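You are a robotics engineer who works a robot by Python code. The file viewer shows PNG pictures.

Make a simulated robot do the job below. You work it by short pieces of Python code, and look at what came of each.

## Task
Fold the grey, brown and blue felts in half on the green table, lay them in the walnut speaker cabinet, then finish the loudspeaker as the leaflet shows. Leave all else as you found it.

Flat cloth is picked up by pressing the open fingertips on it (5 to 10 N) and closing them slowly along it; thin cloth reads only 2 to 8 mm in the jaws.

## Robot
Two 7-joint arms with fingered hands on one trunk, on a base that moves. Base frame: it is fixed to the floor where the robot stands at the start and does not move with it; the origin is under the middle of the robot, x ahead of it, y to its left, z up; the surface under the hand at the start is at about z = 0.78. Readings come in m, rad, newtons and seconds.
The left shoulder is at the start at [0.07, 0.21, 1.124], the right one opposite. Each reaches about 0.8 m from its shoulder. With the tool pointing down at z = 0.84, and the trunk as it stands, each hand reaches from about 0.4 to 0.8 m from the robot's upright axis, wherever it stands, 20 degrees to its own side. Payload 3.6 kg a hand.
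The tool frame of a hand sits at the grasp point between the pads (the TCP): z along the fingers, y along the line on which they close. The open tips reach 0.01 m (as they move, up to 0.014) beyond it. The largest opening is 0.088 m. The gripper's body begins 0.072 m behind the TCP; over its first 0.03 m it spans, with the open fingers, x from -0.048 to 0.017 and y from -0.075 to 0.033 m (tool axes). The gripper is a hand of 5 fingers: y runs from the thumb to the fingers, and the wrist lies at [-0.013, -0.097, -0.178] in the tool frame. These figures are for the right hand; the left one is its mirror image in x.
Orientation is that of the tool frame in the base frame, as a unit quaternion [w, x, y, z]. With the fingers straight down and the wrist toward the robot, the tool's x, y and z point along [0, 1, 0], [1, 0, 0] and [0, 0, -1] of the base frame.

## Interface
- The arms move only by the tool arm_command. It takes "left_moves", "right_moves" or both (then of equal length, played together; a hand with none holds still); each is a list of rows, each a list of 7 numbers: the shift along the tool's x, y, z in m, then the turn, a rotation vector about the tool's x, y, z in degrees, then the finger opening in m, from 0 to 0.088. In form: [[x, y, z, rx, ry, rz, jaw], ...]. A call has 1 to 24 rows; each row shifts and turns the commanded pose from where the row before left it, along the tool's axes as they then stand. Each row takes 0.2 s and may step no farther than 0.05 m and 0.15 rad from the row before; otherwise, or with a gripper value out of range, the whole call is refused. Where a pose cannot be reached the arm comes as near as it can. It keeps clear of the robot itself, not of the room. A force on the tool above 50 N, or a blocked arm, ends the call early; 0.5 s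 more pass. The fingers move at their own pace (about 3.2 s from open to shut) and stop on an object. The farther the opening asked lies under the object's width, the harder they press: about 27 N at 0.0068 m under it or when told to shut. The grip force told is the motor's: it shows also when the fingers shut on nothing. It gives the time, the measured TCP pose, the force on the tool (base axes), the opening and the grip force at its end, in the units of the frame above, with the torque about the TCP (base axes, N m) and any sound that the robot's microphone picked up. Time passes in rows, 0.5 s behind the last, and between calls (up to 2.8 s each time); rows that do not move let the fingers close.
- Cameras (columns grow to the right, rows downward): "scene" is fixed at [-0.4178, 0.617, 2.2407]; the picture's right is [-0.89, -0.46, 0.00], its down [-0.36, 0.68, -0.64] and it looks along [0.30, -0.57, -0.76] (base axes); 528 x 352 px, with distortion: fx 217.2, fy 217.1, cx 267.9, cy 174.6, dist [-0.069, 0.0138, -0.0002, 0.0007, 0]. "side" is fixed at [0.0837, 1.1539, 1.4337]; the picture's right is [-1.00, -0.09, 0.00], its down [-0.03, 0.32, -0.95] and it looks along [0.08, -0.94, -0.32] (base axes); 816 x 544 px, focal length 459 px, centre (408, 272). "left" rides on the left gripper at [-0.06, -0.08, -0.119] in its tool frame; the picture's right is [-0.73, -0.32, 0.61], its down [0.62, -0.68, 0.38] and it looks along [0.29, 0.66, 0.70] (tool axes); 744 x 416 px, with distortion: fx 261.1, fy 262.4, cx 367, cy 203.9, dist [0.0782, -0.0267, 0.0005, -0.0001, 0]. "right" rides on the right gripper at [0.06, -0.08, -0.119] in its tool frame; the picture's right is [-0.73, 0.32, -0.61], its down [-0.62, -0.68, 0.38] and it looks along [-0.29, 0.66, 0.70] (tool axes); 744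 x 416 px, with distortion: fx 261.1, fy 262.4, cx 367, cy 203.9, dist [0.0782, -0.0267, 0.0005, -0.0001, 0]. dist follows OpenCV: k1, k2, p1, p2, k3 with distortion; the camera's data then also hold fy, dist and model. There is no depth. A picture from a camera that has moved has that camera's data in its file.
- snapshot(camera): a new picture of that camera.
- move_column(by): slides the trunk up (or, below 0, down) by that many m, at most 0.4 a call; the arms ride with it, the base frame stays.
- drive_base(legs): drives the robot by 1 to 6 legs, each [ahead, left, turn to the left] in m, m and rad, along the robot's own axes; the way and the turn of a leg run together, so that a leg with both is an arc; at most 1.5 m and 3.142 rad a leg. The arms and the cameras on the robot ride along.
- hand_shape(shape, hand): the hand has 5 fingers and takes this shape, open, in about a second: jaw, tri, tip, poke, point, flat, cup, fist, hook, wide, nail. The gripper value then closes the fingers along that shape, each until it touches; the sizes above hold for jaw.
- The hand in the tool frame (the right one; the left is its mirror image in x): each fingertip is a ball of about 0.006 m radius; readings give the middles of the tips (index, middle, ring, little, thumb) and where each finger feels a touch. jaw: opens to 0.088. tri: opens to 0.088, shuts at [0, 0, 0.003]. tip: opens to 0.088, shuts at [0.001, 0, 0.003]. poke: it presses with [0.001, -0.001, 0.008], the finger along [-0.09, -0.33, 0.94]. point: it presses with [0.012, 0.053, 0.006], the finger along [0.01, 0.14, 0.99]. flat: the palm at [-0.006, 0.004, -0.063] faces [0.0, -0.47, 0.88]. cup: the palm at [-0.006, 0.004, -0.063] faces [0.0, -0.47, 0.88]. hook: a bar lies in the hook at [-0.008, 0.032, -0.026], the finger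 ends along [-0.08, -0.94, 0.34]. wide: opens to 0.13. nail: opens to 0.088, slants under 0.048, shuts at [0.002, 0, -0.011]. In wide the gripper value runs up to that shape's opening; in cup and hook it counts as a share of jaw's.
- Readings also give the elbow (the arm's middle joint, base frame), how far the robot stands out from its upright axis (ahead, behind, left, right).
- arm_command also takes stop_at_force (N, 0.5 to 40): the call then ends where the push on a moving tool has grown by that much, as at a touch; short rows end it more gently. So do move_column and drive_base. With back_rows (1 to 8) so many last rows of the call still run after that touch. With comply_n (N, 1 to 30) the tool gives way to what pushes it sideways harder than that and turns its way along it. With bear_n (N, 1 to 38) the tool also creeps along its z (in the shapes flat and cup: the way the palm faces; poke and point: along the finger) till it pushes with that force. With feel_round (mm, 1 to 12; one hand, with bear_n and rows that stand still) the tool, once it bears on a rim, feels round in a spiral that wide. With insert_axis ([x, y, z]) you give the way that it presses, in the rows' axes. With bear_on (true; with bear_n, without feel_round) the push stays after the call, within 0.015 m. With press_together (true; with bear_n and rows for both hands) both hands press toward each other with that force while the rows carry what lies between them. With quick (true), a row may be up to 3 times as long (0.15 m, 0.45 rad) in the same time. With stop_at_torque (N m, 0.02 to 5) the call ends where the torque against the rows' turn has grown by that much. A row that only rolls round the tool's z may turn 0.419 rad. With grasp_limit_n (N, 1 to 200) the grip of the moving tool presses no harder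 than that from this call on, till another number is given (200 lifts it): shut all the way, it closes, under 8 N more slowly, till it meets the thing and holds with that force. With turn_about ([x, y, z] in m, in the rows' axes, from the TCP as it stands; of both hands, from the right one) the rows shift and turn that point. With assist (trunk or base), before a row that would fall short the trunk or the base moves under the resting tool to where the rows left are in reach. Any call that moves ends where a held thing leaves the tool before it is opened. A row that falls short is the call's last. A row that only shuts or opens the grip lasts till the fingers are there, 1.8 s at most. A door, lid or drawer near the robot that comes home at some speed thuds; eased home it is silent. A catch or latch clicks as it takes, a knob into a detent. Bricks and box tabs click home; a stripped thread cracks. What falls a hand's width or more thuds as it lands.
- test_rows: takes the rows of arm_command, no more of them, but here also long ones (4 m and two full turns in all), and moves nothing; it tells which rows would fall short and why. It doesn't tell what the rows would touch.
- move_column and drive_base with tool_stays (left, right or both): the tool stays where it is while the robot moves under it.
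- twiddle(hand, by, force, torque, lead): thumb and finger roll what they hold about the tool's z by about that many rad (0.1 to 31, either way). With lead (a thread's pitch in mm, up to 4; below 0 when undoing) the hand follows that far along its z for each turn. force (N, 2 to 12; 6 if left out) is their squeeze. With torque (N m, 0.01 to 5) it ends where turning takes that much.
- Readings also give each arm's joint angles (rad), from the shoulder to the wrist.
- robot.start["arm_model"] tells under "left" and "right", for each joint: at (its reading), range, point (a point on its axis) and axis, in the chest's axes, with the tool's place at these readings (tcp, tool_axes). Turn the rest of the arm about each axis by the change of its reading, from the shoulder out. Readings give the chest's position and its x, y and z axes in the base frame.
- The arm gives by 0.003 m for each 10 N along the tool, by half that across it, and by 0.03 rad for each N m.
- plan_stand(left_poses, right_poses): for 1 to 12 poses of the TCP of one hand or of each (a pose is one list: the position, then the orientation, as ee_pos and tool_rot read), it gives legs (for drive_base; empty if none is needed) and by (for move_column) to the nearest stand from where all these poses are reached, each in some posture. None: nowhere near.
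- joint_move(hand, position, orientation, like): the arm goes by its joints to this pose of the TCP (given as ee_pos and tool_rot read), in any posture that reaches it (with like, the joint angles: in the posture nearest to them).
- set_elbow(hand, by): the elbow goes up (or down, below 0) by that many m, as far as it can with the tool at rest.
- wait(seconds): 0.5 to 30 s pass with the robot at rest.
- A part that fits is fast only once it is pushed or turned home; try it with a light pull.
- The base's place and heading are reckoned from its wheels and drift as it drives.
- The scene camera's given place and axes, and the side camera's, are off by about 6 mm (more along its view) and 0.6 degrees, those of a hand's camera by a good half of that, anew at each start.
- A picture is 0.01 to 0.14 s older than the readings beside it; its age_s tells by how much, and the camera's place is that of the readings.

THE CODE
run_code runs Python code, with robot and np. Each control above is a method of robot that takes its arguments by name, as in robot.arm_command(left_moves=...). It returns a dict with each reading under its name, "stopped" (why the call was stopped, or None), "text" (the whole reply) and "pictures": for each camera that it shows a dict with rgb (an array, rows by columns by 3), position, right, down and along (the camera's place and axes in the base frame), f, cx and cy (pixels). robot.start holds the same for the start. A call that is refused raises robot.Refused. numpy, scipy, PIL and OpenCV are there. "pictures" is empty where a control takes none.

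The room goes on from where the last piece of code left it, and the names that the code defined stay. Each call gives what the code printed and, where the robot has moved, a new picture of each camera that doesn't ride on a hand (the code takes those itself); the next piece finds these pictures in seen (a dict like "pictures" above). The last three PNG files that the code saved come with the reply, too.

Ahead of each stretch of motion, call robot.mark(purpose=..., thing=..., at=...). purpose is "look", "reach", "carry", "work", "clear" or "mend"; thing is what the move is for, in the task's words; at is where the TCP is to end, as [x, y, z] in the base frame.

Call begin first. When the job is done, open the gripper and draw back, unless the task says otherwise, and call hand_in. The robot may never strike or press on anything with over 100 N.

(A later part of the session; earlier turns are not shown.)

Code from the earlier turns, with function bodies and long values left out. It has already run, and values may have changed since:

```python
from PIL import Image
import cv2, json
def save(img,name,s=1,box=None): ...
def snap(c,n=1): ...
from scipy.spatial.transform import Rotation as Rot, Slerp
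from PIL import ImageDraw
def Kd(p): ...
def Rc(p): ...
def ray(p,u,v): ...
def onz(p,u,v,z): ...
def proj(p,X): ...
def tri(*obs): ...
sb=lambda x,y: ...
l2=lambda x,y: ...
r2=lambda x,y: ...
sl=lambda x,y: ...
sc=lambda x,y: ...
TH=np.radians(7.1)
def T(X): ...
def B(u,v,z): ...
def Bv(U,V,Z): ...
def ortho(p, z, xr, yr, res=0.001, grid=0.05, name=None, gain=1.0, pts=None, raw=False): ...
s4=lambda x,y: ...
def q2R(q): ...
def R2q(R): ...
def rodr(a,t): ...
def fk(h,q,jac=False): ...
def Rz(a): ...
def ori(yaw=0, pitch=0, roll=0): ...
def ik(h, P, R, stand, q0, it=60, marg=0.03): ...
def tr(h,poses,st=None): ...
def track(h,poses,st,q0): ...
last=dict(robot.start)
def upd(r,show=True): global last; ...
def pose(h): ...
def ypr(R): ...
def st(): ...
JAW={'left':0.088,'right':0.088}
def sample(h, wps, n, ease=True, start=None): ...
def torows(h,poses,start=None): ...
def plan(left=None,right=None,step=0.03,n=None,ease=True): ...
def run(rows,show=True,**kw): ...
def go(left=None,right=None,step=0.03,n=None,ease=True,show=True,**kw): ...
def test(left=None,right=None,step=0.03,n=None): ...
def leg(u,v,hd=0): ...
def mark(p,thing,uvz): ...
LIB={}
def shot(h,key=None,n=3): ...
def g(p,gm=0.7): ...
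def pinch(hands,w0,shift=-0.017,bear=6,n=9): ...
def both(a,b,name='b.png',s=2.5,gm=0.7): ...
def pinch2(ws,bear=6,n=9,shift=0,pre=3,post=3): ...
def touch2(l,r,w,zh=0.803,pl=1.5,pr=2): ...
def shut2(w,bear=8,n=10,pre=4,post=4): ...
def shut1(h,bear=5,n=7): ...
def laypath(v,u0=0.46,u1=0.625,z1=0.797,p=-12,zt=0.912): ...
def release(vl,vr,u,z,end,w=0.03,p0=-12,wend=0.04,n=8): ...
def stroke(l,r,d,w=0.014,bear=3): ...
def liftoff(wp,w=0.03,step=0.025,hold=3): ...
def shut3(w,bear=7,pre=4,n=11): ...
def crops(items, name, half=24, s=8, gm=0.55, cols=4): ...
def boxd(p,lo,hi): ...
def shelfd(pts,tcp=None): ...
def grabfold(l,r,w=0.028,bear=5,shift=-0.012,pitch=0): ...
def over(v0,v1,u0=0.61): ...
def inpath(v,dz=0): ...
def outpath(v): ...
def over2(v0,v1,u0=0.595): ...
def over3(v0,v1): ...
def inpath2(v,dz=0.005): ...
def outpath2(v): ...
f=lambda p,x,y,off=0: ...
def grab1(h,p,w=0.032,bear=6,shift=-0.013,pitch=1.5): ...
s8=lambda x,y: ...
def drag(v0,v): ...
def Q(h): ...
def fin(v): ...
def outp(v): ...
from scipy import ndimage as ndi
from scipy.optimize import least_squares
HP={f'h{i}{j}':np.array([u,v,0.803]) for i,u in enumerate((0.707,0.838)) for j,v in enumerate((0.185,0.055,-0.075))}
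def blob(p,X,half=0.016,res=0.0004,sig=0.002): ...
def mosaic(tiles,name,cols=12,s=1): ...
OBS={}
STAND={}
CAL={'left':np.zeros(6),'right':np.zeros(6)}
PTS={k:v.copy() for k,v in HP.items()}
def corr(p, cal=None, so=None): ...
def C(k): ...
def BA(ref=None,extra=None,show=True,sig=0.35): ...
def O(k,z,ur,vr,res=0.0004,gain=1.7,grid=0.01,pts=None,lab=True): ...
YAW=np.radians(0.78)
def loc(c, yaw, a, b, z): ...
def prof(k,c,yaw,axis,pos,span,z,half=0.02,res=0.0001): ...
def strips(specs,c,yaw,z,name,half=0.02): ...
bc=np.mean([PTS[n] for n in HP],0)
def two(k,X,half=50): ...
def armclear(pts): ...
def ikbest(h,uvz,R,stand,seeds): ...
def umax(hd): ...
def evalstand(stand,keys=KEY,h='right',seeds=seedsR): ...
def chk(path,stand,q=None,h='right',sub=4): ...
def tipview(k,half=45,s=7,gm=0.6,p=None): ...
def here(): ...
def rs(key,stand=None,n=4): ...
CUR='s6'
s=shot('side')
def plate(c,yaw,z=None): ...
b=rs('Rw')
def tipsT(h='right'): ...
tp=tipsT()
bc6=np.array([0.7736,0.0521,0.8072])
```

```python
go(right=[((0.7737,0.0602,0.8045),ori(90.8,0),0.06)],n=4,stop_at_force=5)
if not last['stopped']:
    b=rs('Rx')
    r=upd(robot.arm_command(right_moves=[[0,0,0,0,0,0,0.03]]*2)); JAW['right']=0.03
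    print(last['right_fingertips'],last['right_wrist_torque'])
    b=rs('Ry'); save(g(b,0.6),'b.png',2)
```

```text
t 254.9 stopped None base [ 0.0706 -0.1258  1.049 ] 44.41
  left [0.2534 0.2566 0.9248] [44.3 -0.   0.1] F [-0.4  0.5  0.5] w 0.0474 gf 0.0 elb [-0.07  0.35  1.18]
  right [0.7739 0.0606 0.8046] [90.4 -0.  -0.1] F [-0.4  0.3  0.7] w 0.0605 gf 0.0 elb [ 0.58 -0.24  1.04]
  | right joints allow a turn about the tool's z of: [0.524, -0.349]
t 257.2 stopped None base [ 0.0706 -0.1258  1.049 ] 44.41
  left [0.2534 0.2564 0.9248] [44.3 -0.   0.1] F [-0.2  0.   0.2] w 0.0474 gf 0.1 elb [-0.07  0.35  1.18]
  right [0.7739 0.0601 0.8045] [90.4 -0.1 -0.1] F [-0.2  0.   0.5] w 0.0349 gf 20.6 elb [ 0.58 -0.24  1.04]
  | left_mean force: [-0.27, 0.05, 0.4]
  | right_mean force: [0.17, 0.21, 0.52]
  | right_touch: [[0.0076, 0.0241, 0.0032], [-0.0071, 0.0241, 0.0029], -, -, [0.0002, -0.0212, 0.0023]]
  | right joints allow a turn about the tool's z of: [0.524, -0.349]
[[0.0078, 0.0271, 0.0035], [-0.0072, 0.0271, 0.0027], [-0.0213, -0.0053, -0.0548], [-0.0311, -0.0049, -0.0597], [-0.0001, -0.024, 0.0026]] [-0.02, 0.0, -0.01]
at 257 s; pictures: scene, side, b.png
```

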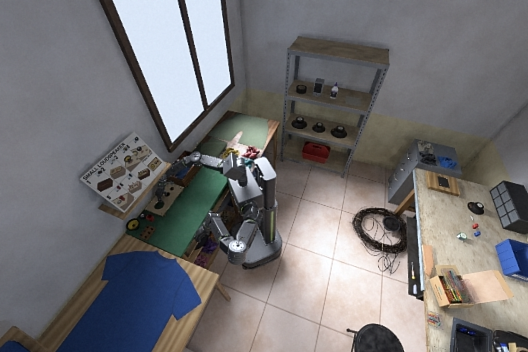

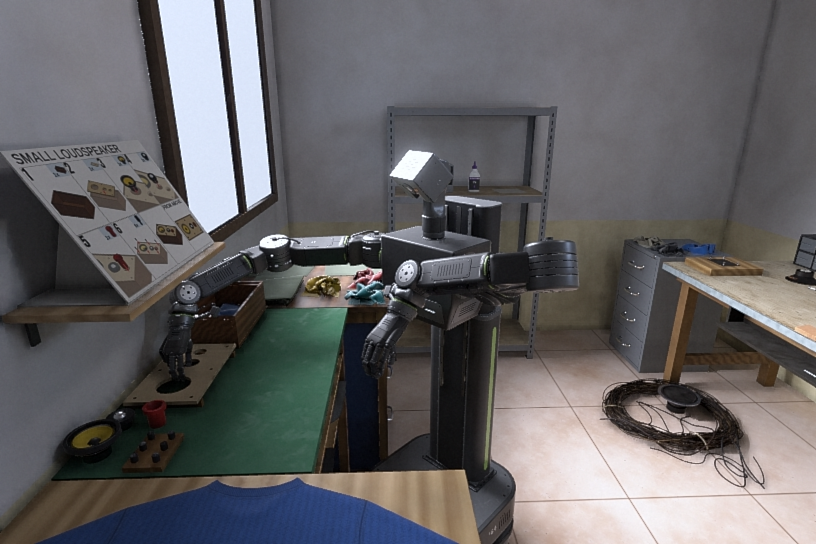

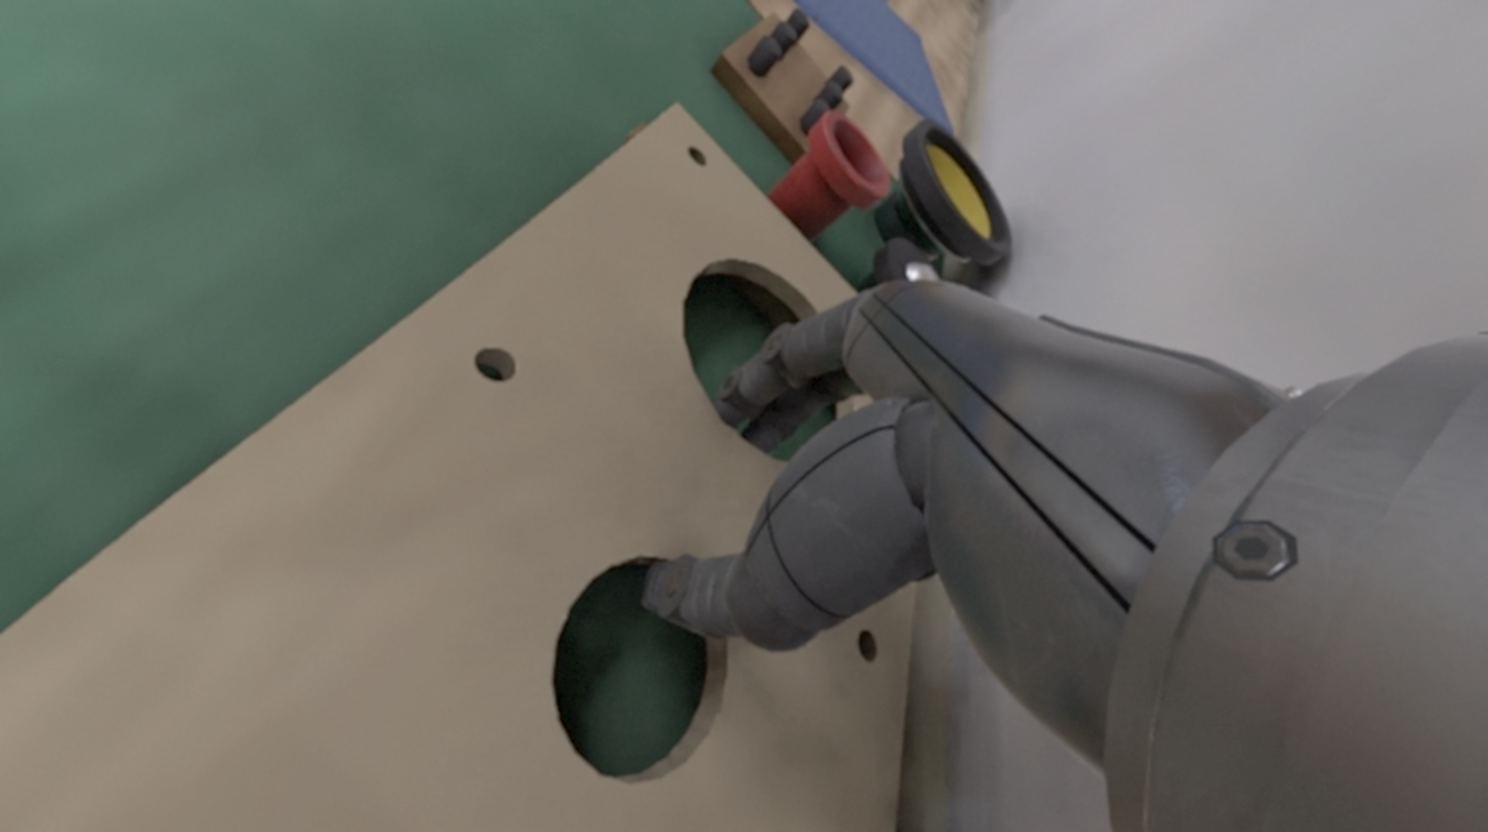

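```python
mark('carry','baffle',(0.781,-0.254,0.887))
JAW['right']=0.0
go(right=[((0.7737,0.0602,0.812),ori(90.6,0),0),((0.768,0.0605,0.826),ori(90.6,0),0)],n=6)
print(last['right_fingertips'],last['right_wrist_torque'])
b=rs('Rz'); save(g(b,0.6),'b.png',2)
for k in ['Ru','Rv','Rw','Rx','Ry','Rz']:
    p=C(k); z=0.8072+(T(LIB[k]['tool'][0])[2]-0.8045 if k=='Rz' else 0); o=T(LIB[k]['tool'][0])-np.array([0.7739,0.0601,0.8045]) if k=='Rz' else np.zeros(3)
    for nm in ['h00','h01','h10','h11']:
        X=PTS[nm]+np.array([0.0055,-0.013,0])+o; res,im=blob(p,X,half=0.014)
        if res is not None and res[3]>0.3: print(k,nm,(T(onz(p,*res[0],X[2]))-o).round(4),res[0].round(1),round(res[3],2))
```

```text
t 259.0 stopped None base [ 0.0706 -0.1258  1.051 ] 44.41
  left [0.2536 0.2564 0.9248] [44.3 -0.   0.1] F [-0.1  0.   0.6] w 0.0474 gf 0.1 elb [-0.07  0.35  1.18]
  right [0.7683 0.0606 0.8265] [90.9 -0.   0. ] F [-0.2 -0.1 -2.1] w 0.0336 gf 27.4 elb [ 0.58 -0.24  1.06]
  | right_touch: [[0.0061, 0.0234, 0.004], [-0.0068, 0.024, 0.0029], -, -, [-0.0002, -0.0227, 0.0032]]
  | right joints allow a turn about the tool's z of: [2.443, -0.524]
[[0.0065, 0.0261, 0.0044], [-0.0054, 0.0271, 0.0031], [-0.0212, -0.0037, -0.0551], [-0.0311, -0.0049, -0.0597], [0.0003, -0.0241, 0.0027]] [0.04, -0.03, -0.02]
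Ru h01 [0.707  0.0514 0.8072] [386.7 383.3] 0.7
Ru h10 [0.838  0.1804 0.8069] [466.3 309.7] 0.61
Rw h00 [0.7073 0.1805 0.8071] [340.7  92.1] 0.86
Rw h01 [0.7081 0.0521 0.8072] [244.4 190.4] 0.89
Rx h00 [0.7073 0.1805 0.8071] [350.2  76.5] 0.84
Rx h01 [0.7081 0.052  0.8072] [252.4 177.1] 0.85
Rx h11 [0.8404 0.0529 0.8071] [433.8 316.5] 0.47
Ry h00 [0.7069 0.1761 0.8071] [348.1  77.6] 0.86
Ry h01 [0.708  0.0476 0.8072] [247.2 181.9] 0.87
Ry h11 [0.8404 0.0487 0.8071] [433.2 322.2] 0.81
Rz h00 [0.7054 0.1774 0.8071] [348.4  76.3] 0.89
Rz h01 [0.7084 0.0465 0.8072] [247.  182.7] 0.69
Rz h11 [0.8394 0.0482 0.8071] [431.9 322.8] 0.83
at 259 s; pictures: scene, side, b.png
```

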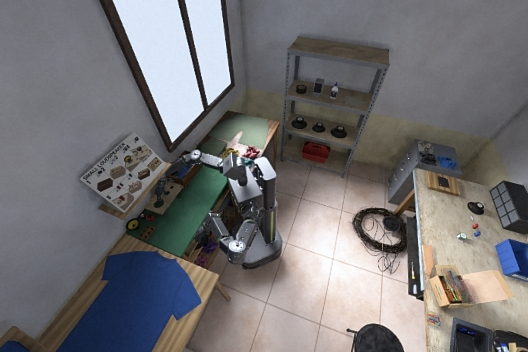

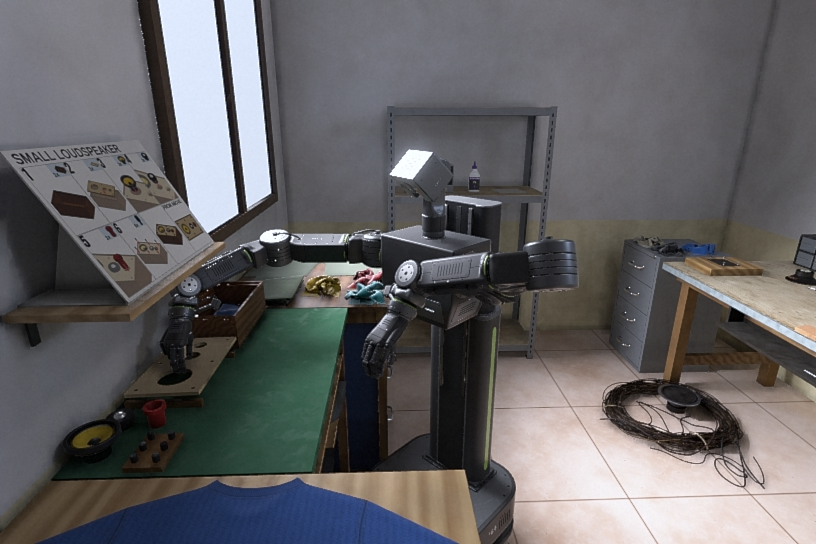

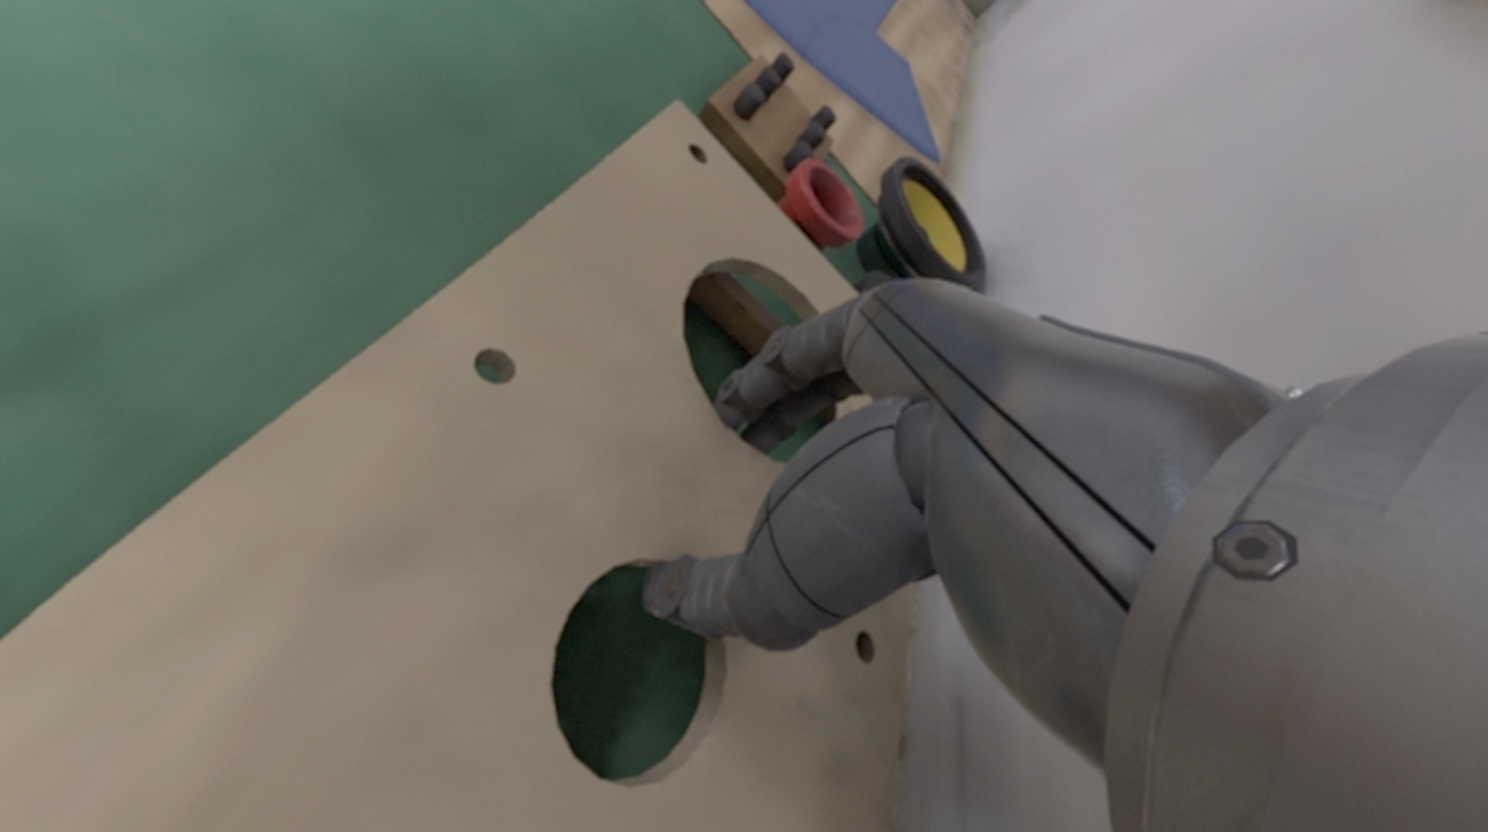

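```python
for k in ['Ru','Rw','Rx']:
    p=C(k)
    for nm in ['h00','h01','h10','h11']:
        X=PTS[nm]+np.array([0.0055,-0.013,0]); res,im=blob(p,X,half=0.014)
        if res is not None and res[3]>0.55: OBS[k,nm]=res[0]
CAL0={h:CAL[h].copy() for h in CAL}
pr=corr(LIB['Ry']); Pt,Rt=LIB['Ry']['tool']
TIPC=[(Pt+Rt@np.array([0,0.0,0.003]),np.array([-2.0,3.5]))]   # the tips show this many px off the old prediction
TIPC=[(X,proj(pr,X)+d) for X,d in TIPC]
PYobs={'h00':(348.1,77.6),'h01':(247.2,181.9),'h11':(433.2,322.2)}
def extra1(pts,cal,so):
    q=corr(LIB['Ry'],cal['right']); r=[]
    for X,px in TIPC: r+=list((proj(q,X)-px)/1.2)
    z=np.mean([pts[n][2] for n in HP]); h={n:T(onz(q,*xy,z)) for n,xy in PYobs.items()}
    mid=(h['h01']+h['h11'])/2; r.append((mid[1]+0.0082-(0.0601+0.001))/0.0008)
    return r
BA(extra=extra1)
```

```text
rms px 0.105 n 79 worst [(('Rm', 'h12'), [0.3, 0.4]), (('Rm', 'h11'), [-0.3, -0.3]), (('Re', 'h12'), [-0.3, -0.3]), (('Re', 'h11'), [0.3, 0.3])]
left rot deg [-0.06  0.03  0.27] +- [0.14 0.09 0.1 ] t mm [2.2 5.8 1.8] +- [1.1 0.9 1.4]
right rot deg [-0.02 -0.11  0.17] +- [0.13 0.1  0.11] t mm [-4.2  2.2  1.6] +- [0.9 0.8 1.5]
s0 [1.2 2.2] 0.29 | s1 [-0.4  2.9] 0.27 | s2 [-0.2 -0.8] 0.02 | s3 [ 1.4 -3.2] -0.19 | s4 [ 2.3 -5.7] -0.32 | s5 [ 2.2 -8.3] -0.56 | 
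h00 [0.7078 0.1835 0.806 ] [1.  0.9 1.4]
h01 [0.7088 0.0557 0.806 ] [0.9 0.8 1.4]
h02 [ 0.7095 -0.0722  0.8063] [1.3 0.9 1.6]
h10 [0.8397 0.1849 0.8057] [1.2 0.9 1.5]
h11 [0.8405 0.0568 0.8058] [1.  0.9 1.4]
h12 [ 0.8415 -0.071   0.8059] [1.6 1.  1.6]
at 259 s; pictures: none, as the robot has not moved
```

```python
def edge(k,c,yaw,axis,pos,span,z,win=0.0025,sg=3):
    t,im,cp=prof(k,c,yaw,axis,pos,span,z,half=win+0.002)
    m=im.astype(float).mean(0); d=np.linalg.norm(ndi.gaussian_filter1d(m,sg,axis=0,order=1),axis=1); d[:20]=0; d[-20:]=0
    i=int(d.argmax()); lo=hi=i
    while lo>0 and d[lo-1]>0.6*d[i]: lo-=1
    while hi<len(d)-1 and d[hi+1]>0.6*d[i]: hi+=1
    w=d[lo:hi+1]-0.6*d[i]; return float((t[lo:hi+1]*w).sum()/w.sum()),float(d[i]),float((pos-cp[0])/(cp[1]-z))
cc6=(0.7835,-0.2585); Y6=np.radians(0.3); zr=0.8888
strips([('Lt','u',-0.086,(0.04,0.10)),('Lt','u',-0.086,(-0.04,0.02)),('Rt','u',-0.086,(-0.02,0.03)),('Rt','u',-0.086,(-0.11,-0.05)),('Lr','u',-0.086,(0.0,0.06)),('Rr','u',-0.086,(-0.06,0.0)),('Lk','u',-0.086,(0.05,0.12)),('Rk','u',-0.086,(-0.12,-0.05)),
 ('Lt','u',0.086,(0.02,0.08)),('Lt','u',0.086,(-0.06,0.0)),('Rt','u',0.086,(0.0,0.06)),('Rt','u',0.086,(-0.08,-0.02)),
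 ('Lt','v',0.146,(-0.075,-0.055)),('Lr','v',0.146,(-0.06,-0.02)),('Rk','v',0.146,(0.04,0.075)),('Lq','v',0.146,(-0.07,0.07)),
 ('Rt','v',-0.146,(-0.075,-0.04)),('Rr','v',-0.146,(-0.055,-0.01)),('Lk','v',-0.146,(0.04,0.075)),('Rl','v',-0.146,(-0.08,-0.065))],cc6,Y6,zr,'o.png')
for k,sp in [('Lt',(0.08,0.12)),('Lt',(0.04,0.08)),('Lt',(0,0.04)),('Lt',(-0.03,0)),('Rt',(0,0.03)),('Rt',(-0.04,0)),('Rt',(-0.08,-0.04))]:
    print(k,sp,np.round(edge(k,cc6,Y6,'u',-0.086,sp,zr),4),np.round(edge(k,cc6,Y6,'u',-0.081,sp,zr,win=0.002),4))
```

```text
Lt (0.08, 0.12) [-0.0852  3.4534  0.1275] [-0.0794  0.1256  0.1583]
Lt (0.04, 0.08) [-0.0854  3.4293  0.1275] [-0.0803  0.2243  0.1583]
Lt (0, 0.04) [-0.0855  2.344   0.1275] [-0.0804  2.4087  0.1583]
Lt (-0.03, 0) [-0.0852  2.7147  0.1275] [-0.0803  1.8939  0.1583]
Rt (0, 0.03) [-0.0859  2.1645  0.1402] [-0.0808  1.335   0.171 ]
Rt (-0.04, 0) [-0.0859  2.9206  0.1402] [-0.0811  2.3597  0.171 ]
Rt (-0.08, -0.04) [-0.0863  7.8933  0.1402] [-0.0826  2.2058  0.171 ]
at 259 s; pictures: o.png
```

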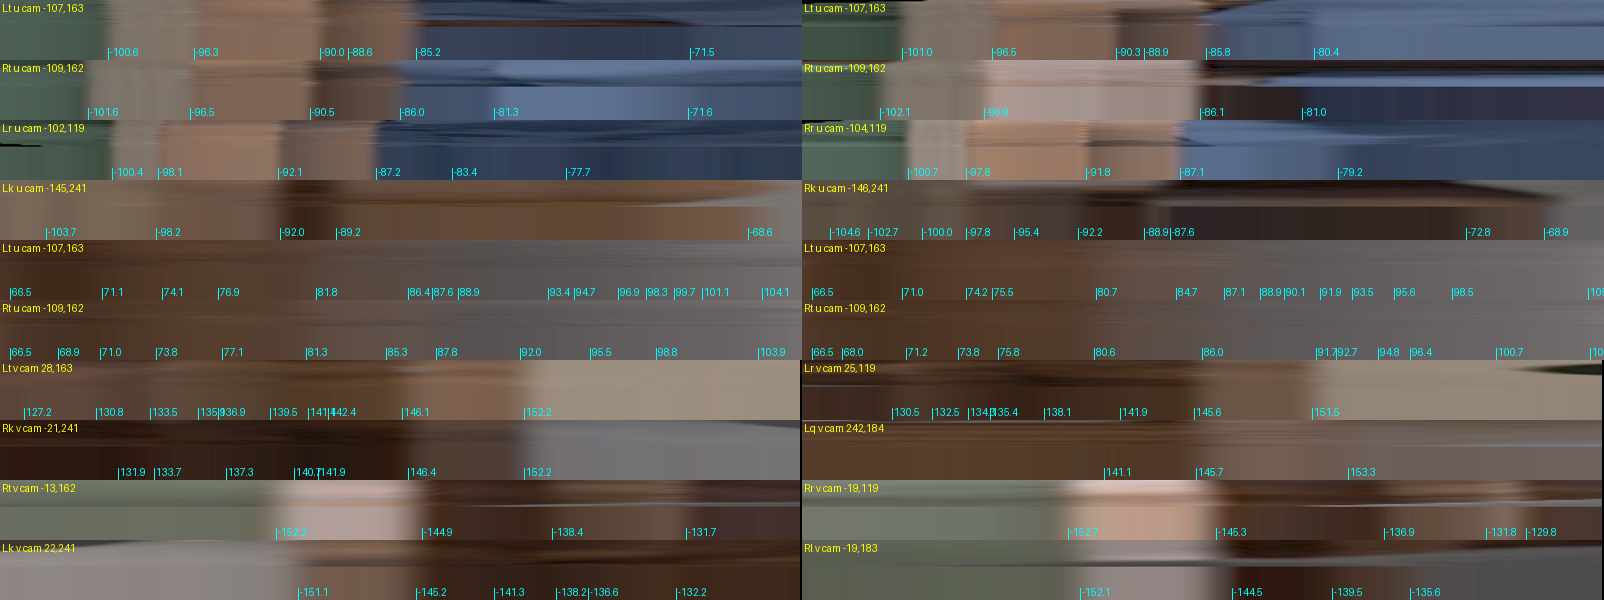

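```python
mark('carry','baffle',(0.779,-0.249,0.888))
go(right=[((0.70,0.063,0.832),ori(90.6,0),0),((0.60,0.055,0.842),ori(90.4,0),0)],step=0.025)
if not last['stopped']:
    upd(robot.move_column(by=0.085))
print(last['right_fingertips'],last['right_wrist_torque'])
W=[((0.607,-0.06,0.928),ori(90.2,0),0),((0.68,-0.19,0.926),ori(90.2,0),0),((0.76,-0.243,0.918),ori(90.2,0),0),((0.7785,-0.249,0.909),ori(90.2,0),0)]
chk(W,here()); test(right=W+[((0.7785,-0.249,0.884),ori(90.2,0),0)])
```

```text
t 260.8 stopped None base [ 0.0706 -0.1258  1.0512] 44.41
  left [0.2531 0.2564 0.9251] [44.3 -0.   0.1] F [-0.1  0.1  0.3] w 0.0474 gf 0.1 elb [-0.07  0.35  1.18]
  right [0.5996 0.0548 0.8417] [90.4  0.1 -0.1] F [-0.  -0.1 -2.7] w 0.0334 gf 27.1 elb [ 0.56 -0.32  1.08]
  | right_touch: [[0.0066, 0.0234, 0.0049], [-0.0065, 0.0247, 0.0033], -, -, [-0.0004, -0.0226, 0.0023]]
  | right joints allow a turn about the tool's z of: [2.443, -1.396]
t 262.6 stopped None base [ 0.0706 -0.1258  1.1367] 44.41
  left [0.2538 0.2567 1.0099] [44.3 -0.   0.1] F [-0.3 -0.4 -0.6] w 0.0474 gf 0.0 elb [-0.07  0.35  1.26]
  right [0.5996 0.0551 0.9264] [90.4 -0.   0. ] F [-0.2 -0.1 -1.9] w 0.033 gf 27.0 elb [ 0.56 -0.32  1.17]
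  | right_touch: [[0.0077, 0.0225, 0.0037], [-0.0064, 0.0241, 0.0027], -, -, [0.0014, -0.0221, 0.0015]]
[[0.0081, 0.0257, 0.0041], [-0.0054, 0.0271, 0.0031], [-0.0212, -0.0037, -0.0551], [-0.0311, -0.0049, -0.0597], [0.001, -0.0245, 0.0034]] [0.01, -0.02, -0.02]
[ 0.607 -0.06   0.928] err 0.0 q [ 1.98  1.55 -2.09  2.04  1.78 -0.86 -0.42] elb [ 0.5  -0.42  1.14] shelf 0.08
[ 0.68  -0.19   0.926] err 0.0 q [ 2.02  1.77 -2.04  1.73  1.99 -1.14 -0.94] elb [ 0.46 -0.46  1.11] cab 0.169
[ 0.76  -0.243  0.918] err 0.1 q [ 2.01  1.59 -2.14  1.23  2.23 -1.22 -1.31] elb [ 0.5  -0.43  1.13] wall 0.109
[ 0.778 -0.249  0.909] err 0.0 q [ 1.96  1.51 -2.19  1.09  2.35 -1.22 -1.42] elb [ 0.51 -0.41  1.14] wall 0.091
every row is in reach
right fingertips at the last pose, as now bent (base frame): [[0.792, -0.126, 0.88], [0.806, -0.123, 0.881], [0.824, -0.152, 0.939], [0.834, -0.152, 0.943], [0.805, -0.176, 0.881]]
at 263 s; pictures: scene, side
```

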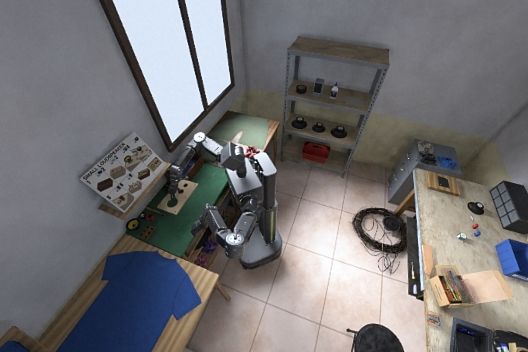

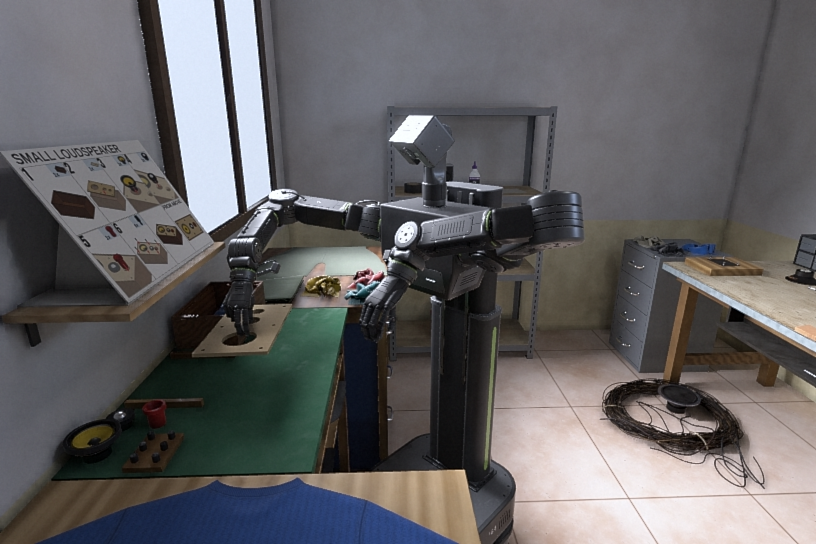

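```python
go(right=[((0.604,-0.06,0.928),ori(90.2,0),0),((0.635,-0.185,0.927),ori(90.2,0),0)],step=0.028)
b=rs('RA'); save(g(b,0.6),'b.png',2)
cc6=(0.7789,-0.2582); Y6=np.radians(-0.05)
def rect(c,yaw,a,b_): return [tuple(float(x) for x in loc(c,yaw,sa*a,sb*b_,0)[:2]) for sa in(-1,1) for sb in(-1,1)]
mosaic([O('RA',zr,(0.66,0.90),(-0.30,-0.06),0.0003,pts=rect(cc6,Y6,0.0858,0.146)+rect(cc6,Y6,0.0918,0.152))],'o.png',1)
```

```text
t 265.0 stopped None base [ 0.0706 -0.1258  1.1352] 44.41
  left [0.2536 0.256  1.0101] [44.3 -0.   0.1] F [-0.4 -0.  -0.3] w 0.0474 gf 0.2 elb [-0.07  0.35  1.26]
  right [ 0.6345 -0.1858  0.9269] [90.4  0.2 -0. ] F [-0.1  0.2 -2.2] w 0.033 gf 27.4 elb [ 0.44 -0.49  1.09]
  | right_touch: [[0.0081, 0.0229, 0.0039], [-0.0062, 0.0225, 0.0032], -, -, [0.0004, -0.0222, 0.0031]]
  | right joints allow a turn about the tool's z of: [1.571, -0.524]
at 265 s; pictures: scene, side, b.png, o.png
```

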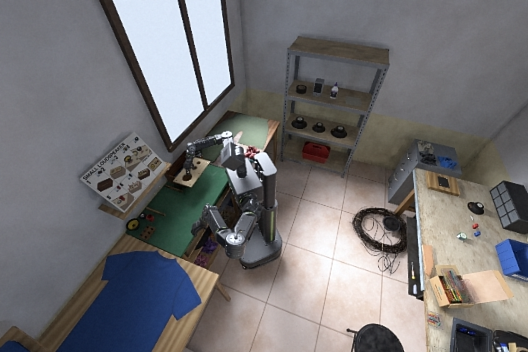

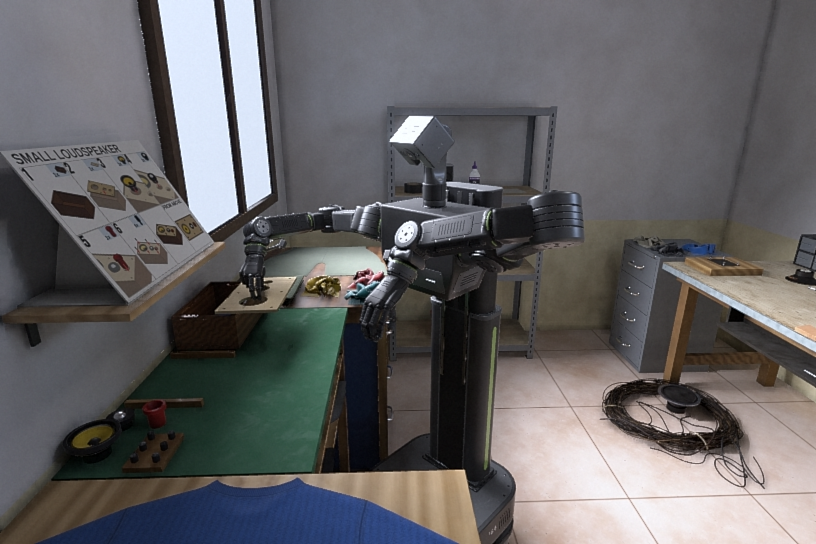

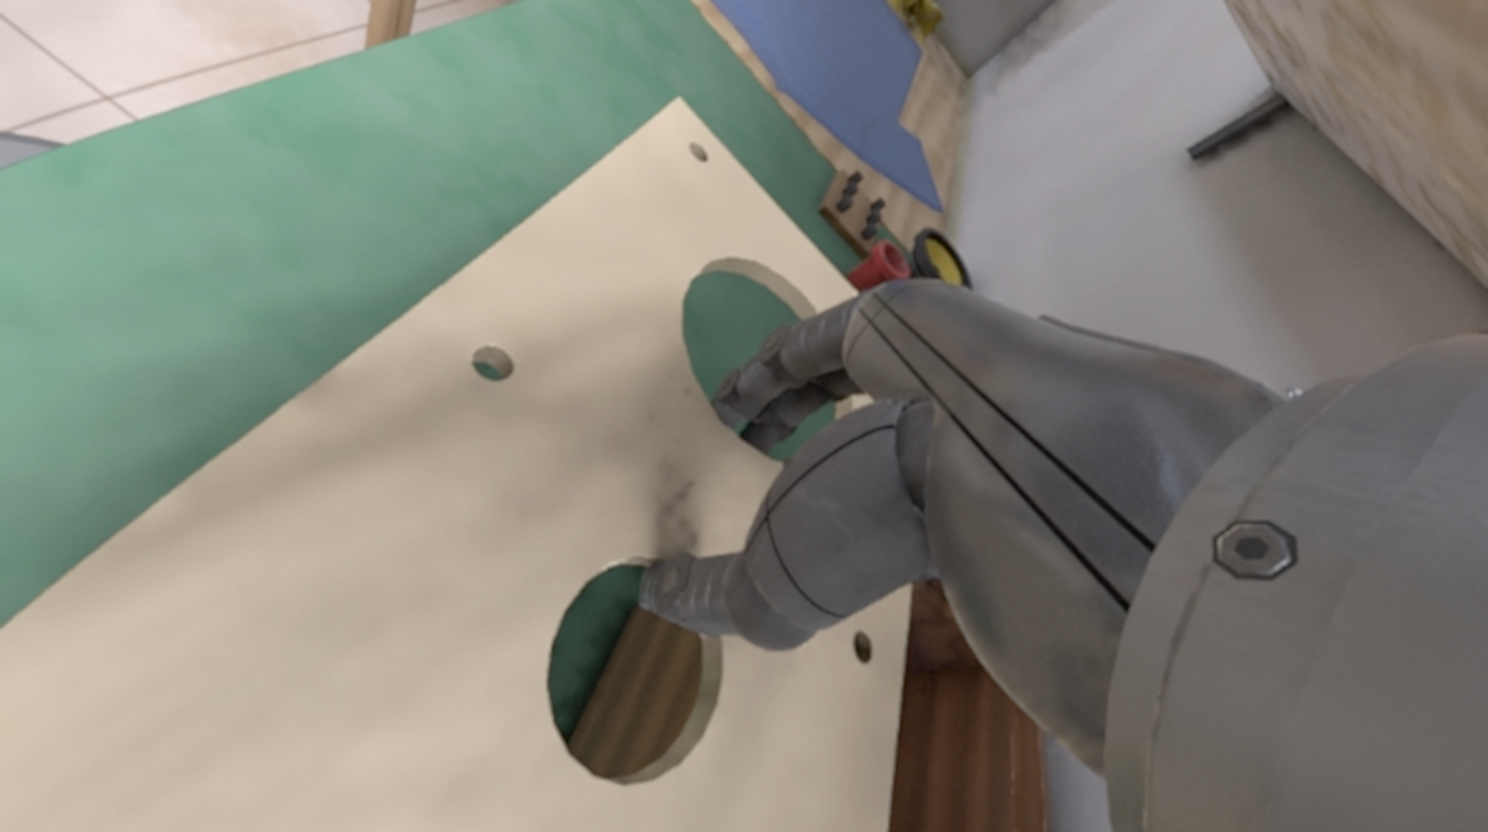

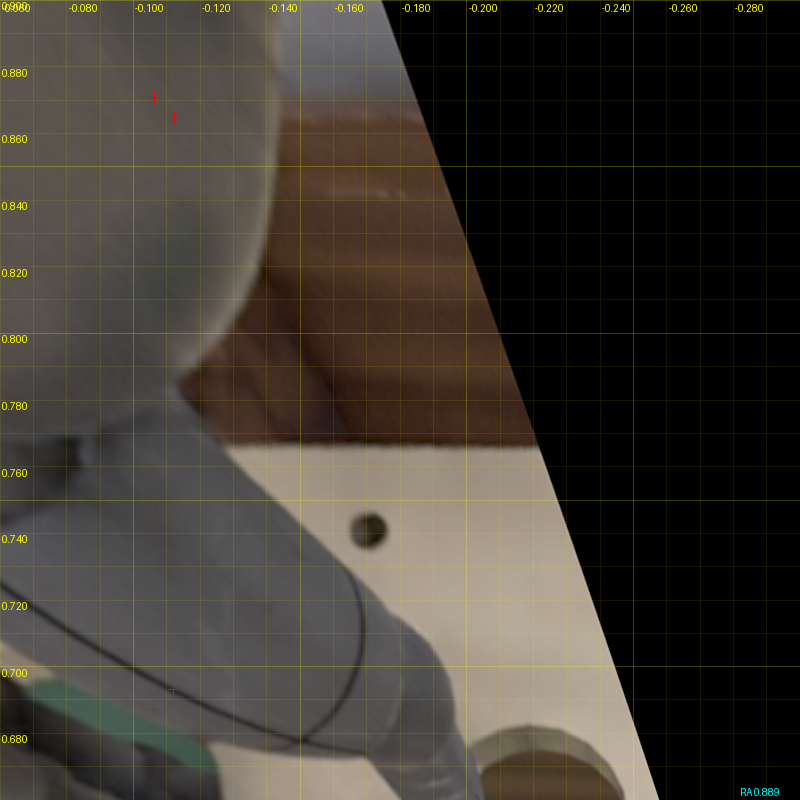

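```python
def line_s(p0,p1,n): 
    p0,p1=np.array(p0,float),np.array(p1,float); t=(p1-p0)/np.linalg.norm(p1-p0); return [(p0+(p1-p0)*s,t) for s in np.linspace(0,1,n)]
def arc_s(c,r,a0,a1,n):
    return [(np.array(c,float)+r*np.array([np.cos(a),np.sin(a),0]),np.array([-np.sin(a),np.cos(a),0])) for a in np.radians(np.linspace(a0,a1,n))]
def findedges(p,X,Tn,win=3.0,thr=2.0):
    # X,Tn table frame; returns image points, normals, strengths
    a=proj(p,Bv(*X.T)); b=proj(p,Bv(*(X+Tn*1e-4).T)); t=b-a; t/=np.linalg.norm(t,axis=1)[:,None]+1e-12; n=np.c_[-t[:,1],t[:,0]]
    s=np.arange(-win-2,win+2.01,0.1); im=p['rgb'].astype(np.float32); acc=0
    for o in (-1,0,1):
        uv=(a[:,None]+n[:,None]*s[None,:,None]+t[:,None]*o).astype(np.float32)
        acc=acc+cv2.remap(im,uv[...,0],uv[...,1],cv2.INTER_CUBIC)/3
    d=np.linalg.norm(ndi.gaussian_filter1d(acc,5,axis=1,order=1),axis=2)*10; d[:,:20]=0; d[:,-20:]=0
    i=d.argmax(1); stg=d.max(1); ok=(stg>thr)&(i>20)&(i<len(s)-21)&(a[:,0]>3)&(a[:,0]<740)&(a[:,1]>3)&(a[:,1]<412)
    return a+n*s[i][:,None],n,ok
def fitpose(items,x0,free=range(6),prior=None,wins=(4,2.5,1.5),name=None,box=None,scale=3,thr=2.0):
    # items: [(picture, samples)], x=(u,v,z,rx,ry,rz) table frame
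    x=np.array(x0,float); free=list(free); x00=x.copy()
    def W(x,S): 
        R=Rot.from_rotvec(x[3:]).as_matrix(); return np.array([s[0] for s in S])@R.T+x[:3],np.array([s[1] for s in S])@R.T
    for win in wins:
        E=[findedges(p,*W(x,S),win,thr) for p,S in items]
        def f(y):
            z=x.copy(); z[free]=y; r=[]
            for (p,S),(q,n,ok) in zip(items,E): r.append((((proj(p,Bv(*W(z,S)[0].T))-q)*n).sum(1))[ok]/0.3)
            if prior is not None: r.append(((z-x00)/np.array(prior))[free])
            return np.concatenate(r)
        So=least_squares(f,x[free],loss='cauchy',f_scale=1.5,x_scale=0.001); x[free]=So.x
    sd=np.zeros(6); sd[free]=np.sqrt(np.diag(np.linalg.pinv(So.jac.T@So.jac)))
    print('pose',x[:3].round(4),np.degrees(x[3:]).round(2),'sd mm',(sd[:3]*1e3).round(2),np.degrees(sd[3:]).round(2),'n',len(So.fun),'med px',round(np.median(np.abs(So.fun))*0.3,2))
    if name:
        tl=[]
        for (p,S),(q,n,ok) in zip(items,E):
            a=proj(p,Bv(*W(x,S)[0].T)); m=(a[:,0]>0)&(a[:,0]<744)&(a[:,1]>0)&(a[:,1]<416)
            bx=box or (int(a[m,0].min())-12,int(a[m,1].min())-12,int(a[m,0].max())+12,int(a[m,1].max())+12)
            I=Image.fromarray(g(p,0.6)).crop(bx); I=I.resize((I.width*scale,I.height*scale),Image.BICUBIC); D=ImageDraw.Draw(I)
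            for aa,qq,o in zip(a,q,ok):
                c=(aa-bx[:2]+.5)*scale; D.ellipse([c[0]-1,c[1]-1,c[0]+1,c[1]+1],fill='cyan' if o and np.linalg.norm(aa-qq)<0.8 else 'red')
            tl.append(np.array(I))
        mosaic(tl,name,min(len(tl),3))
    return x
HA,HB=0.0848,0.1458
PS=line_s((-HA,-0.06,0),(-HA,0.14,0),40)+line_s((-0.08,HB,0),(0.03,HB,0),25)+line_s((HA,-0.035,0),(HA,0.0,0),12)
for a_,b_ in [(-1,0),(-1,1),(1,0)]: PS+=arc_s((a_*0.06585,b_*0.1278,0),0.0041,0,330,12)
PS+=arc_s((0,-0.0362,0),0.0211,130,330,20)+arc_s((0,0.072,0),0.0397,150,240,12)
xr=fitpose([(C('Rx'),PS)],[0.7746,0.0563,0.806,0,0,np.radians(0.4)],name='o.png',scale=2)
def inhand(k,x):
    Pt,Rt=LIB[k]['tool']; R=Rz(TH)@Rot.from_rotvec(x[3:]).as_matrix(); return Rt.T@(B(*x[:3])-Pt),Rt.T@R
for k in ['Ry','Rz','RA']:
    t=T(LIB[k]['tool'][0]); x=fitpose([(C(k),PS)],[t[0]+0.0005,t[1]-0.0085,t[2]+0.0015,0,0,np.radians(0.4)],name='o2.png',scale=2)
    print(k,t,ypr(LIB[k]['tool'][1]).round(2),(x[:3]-t).round(4))
```

```text
pose [0.7746 0.0557 0.8066] [-0.06 -0.13  0.41] sd mm [0.04 0.05 0.06] [0.03 0.06 0.02] n 140 med px 0.11
pose [0.7745 0.0516 0.8065] [-0.01 -0.22  0.51] sd mm [0.04 0.06 0.06] [0.04 0.06 0.02] n 138 med px 0.11
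Ry [0.7739 0.0601 0.8045] [90.35 -0.12 -0.11] [ 0.0006 -0.0085  0.002 ]
pose [0.7693 0.0512 0.8283] [0.41 0.71 1.31] sd mm [0.04 0.05 0.07] [0.04 0.07 0.02] n 135 med px 0.16
Rz [0.7683 0.0606 0.8265] [90.92 -0.    0.  ] [ 0.0011 -0.0094  0.0018]
pose [ 0.6348 -0.195   0.9289] [0.68 0.95 0.63] sd mm [0.04 0.05 0.06] [0.04 0.06 0.02] n 142 med px 0.12
RA [ 0.6345 -0.1858  0.9269] [90.35  0.23 -0.01] [ 0.0003 -0.0093  0.002 ]
at 265 s; pictures: o.png, o2.png
```

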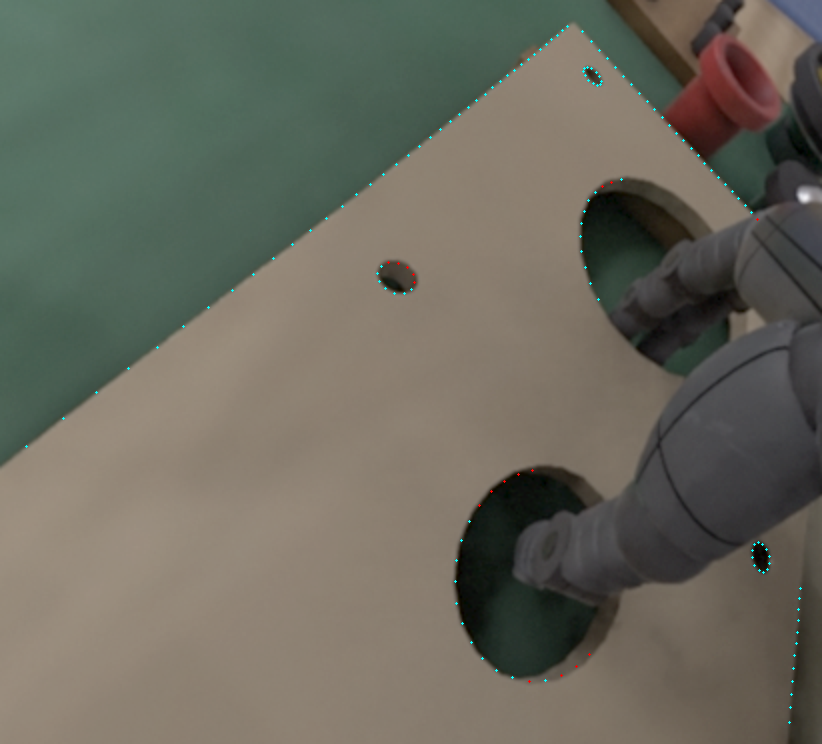

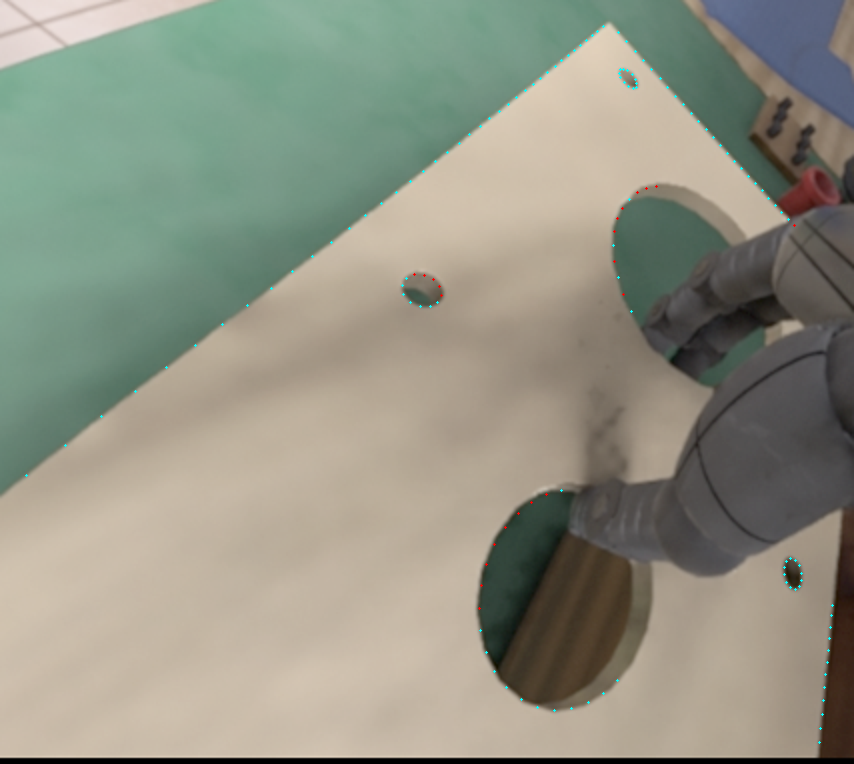

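```python
def toolfor(ih,x):
    R=Rz(TH)@Rot.from_rotvec(x[3:]).as_matrix(); Rt=R@ih[1].T; return tuple(T(B(*x[:3])-Rt@ih[0])),Rt
ih=inhand('RA',x)
tgt=np.array([0.7789,-0.2587,0.9040,0,0,Y6])
X,R=toolfor(ih,tgt); print(X,ypr(R))
go(right=[((0.70,-0.225,0.924),R,0),((0.762,-0.246,0.914),R,0),(X,R,0)],step=0.02)
b=rs('RB'); save(g(b,0.6),'b.png',2)
x=fitpose([(C('RB'),PS)],tgt); print(last['right_wrist_torque'])
strips([('RB','u',-0.086,(0.09,0.13)),('RB','u',-0.086,(0.02,0.06)),('RB','u',-0.086,(-0.06,-0.02))],cc6,Y6,zr,'o.png')
```

```text
(np.float64(0.778731725743544), np.float64(-0.24943874563931578), np.float64(0.9019326960911556)) [89.6721 -0.4567 -0.9603]
t 267.4 stopped None base [ 0.0706 -0.1258  1.136 ] 44.41
  left [0.2534 0.2558 1.0103] [44.3 -0.   0.1] F [-0.4 -0.  -0.4] w 0.0474 gf 0.1 elb [-0.07  0.35  1.26]
  right [ 0.7792 -0.2496  0.9016] [89.5 -0.4 -0.9] F [-0.3  0.1 -2. ] w 0.033 gf 27.3 elb [ 0.51 -0.43  1.13]
  | right_touch: [[0.0081, 0.0235, 0.004], [-0.0062, 0.0232, 0.0024], -, -, [0.0007, -0.0228, 0.0035]]
  | right joints allow a turn about the tool's z of: [2.094, -0.349]
pose [ 0.7792 -0.2588  0.9035] [ 0.07  0.19 -0.39] sd mm [0.05 0.06 0.07] [0.05 0.08 0.02] n 143 med px 0.1
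[-0.02, -0.03, -0.01]
at 267 s; pictures: scene, side, b.png, o.png
```

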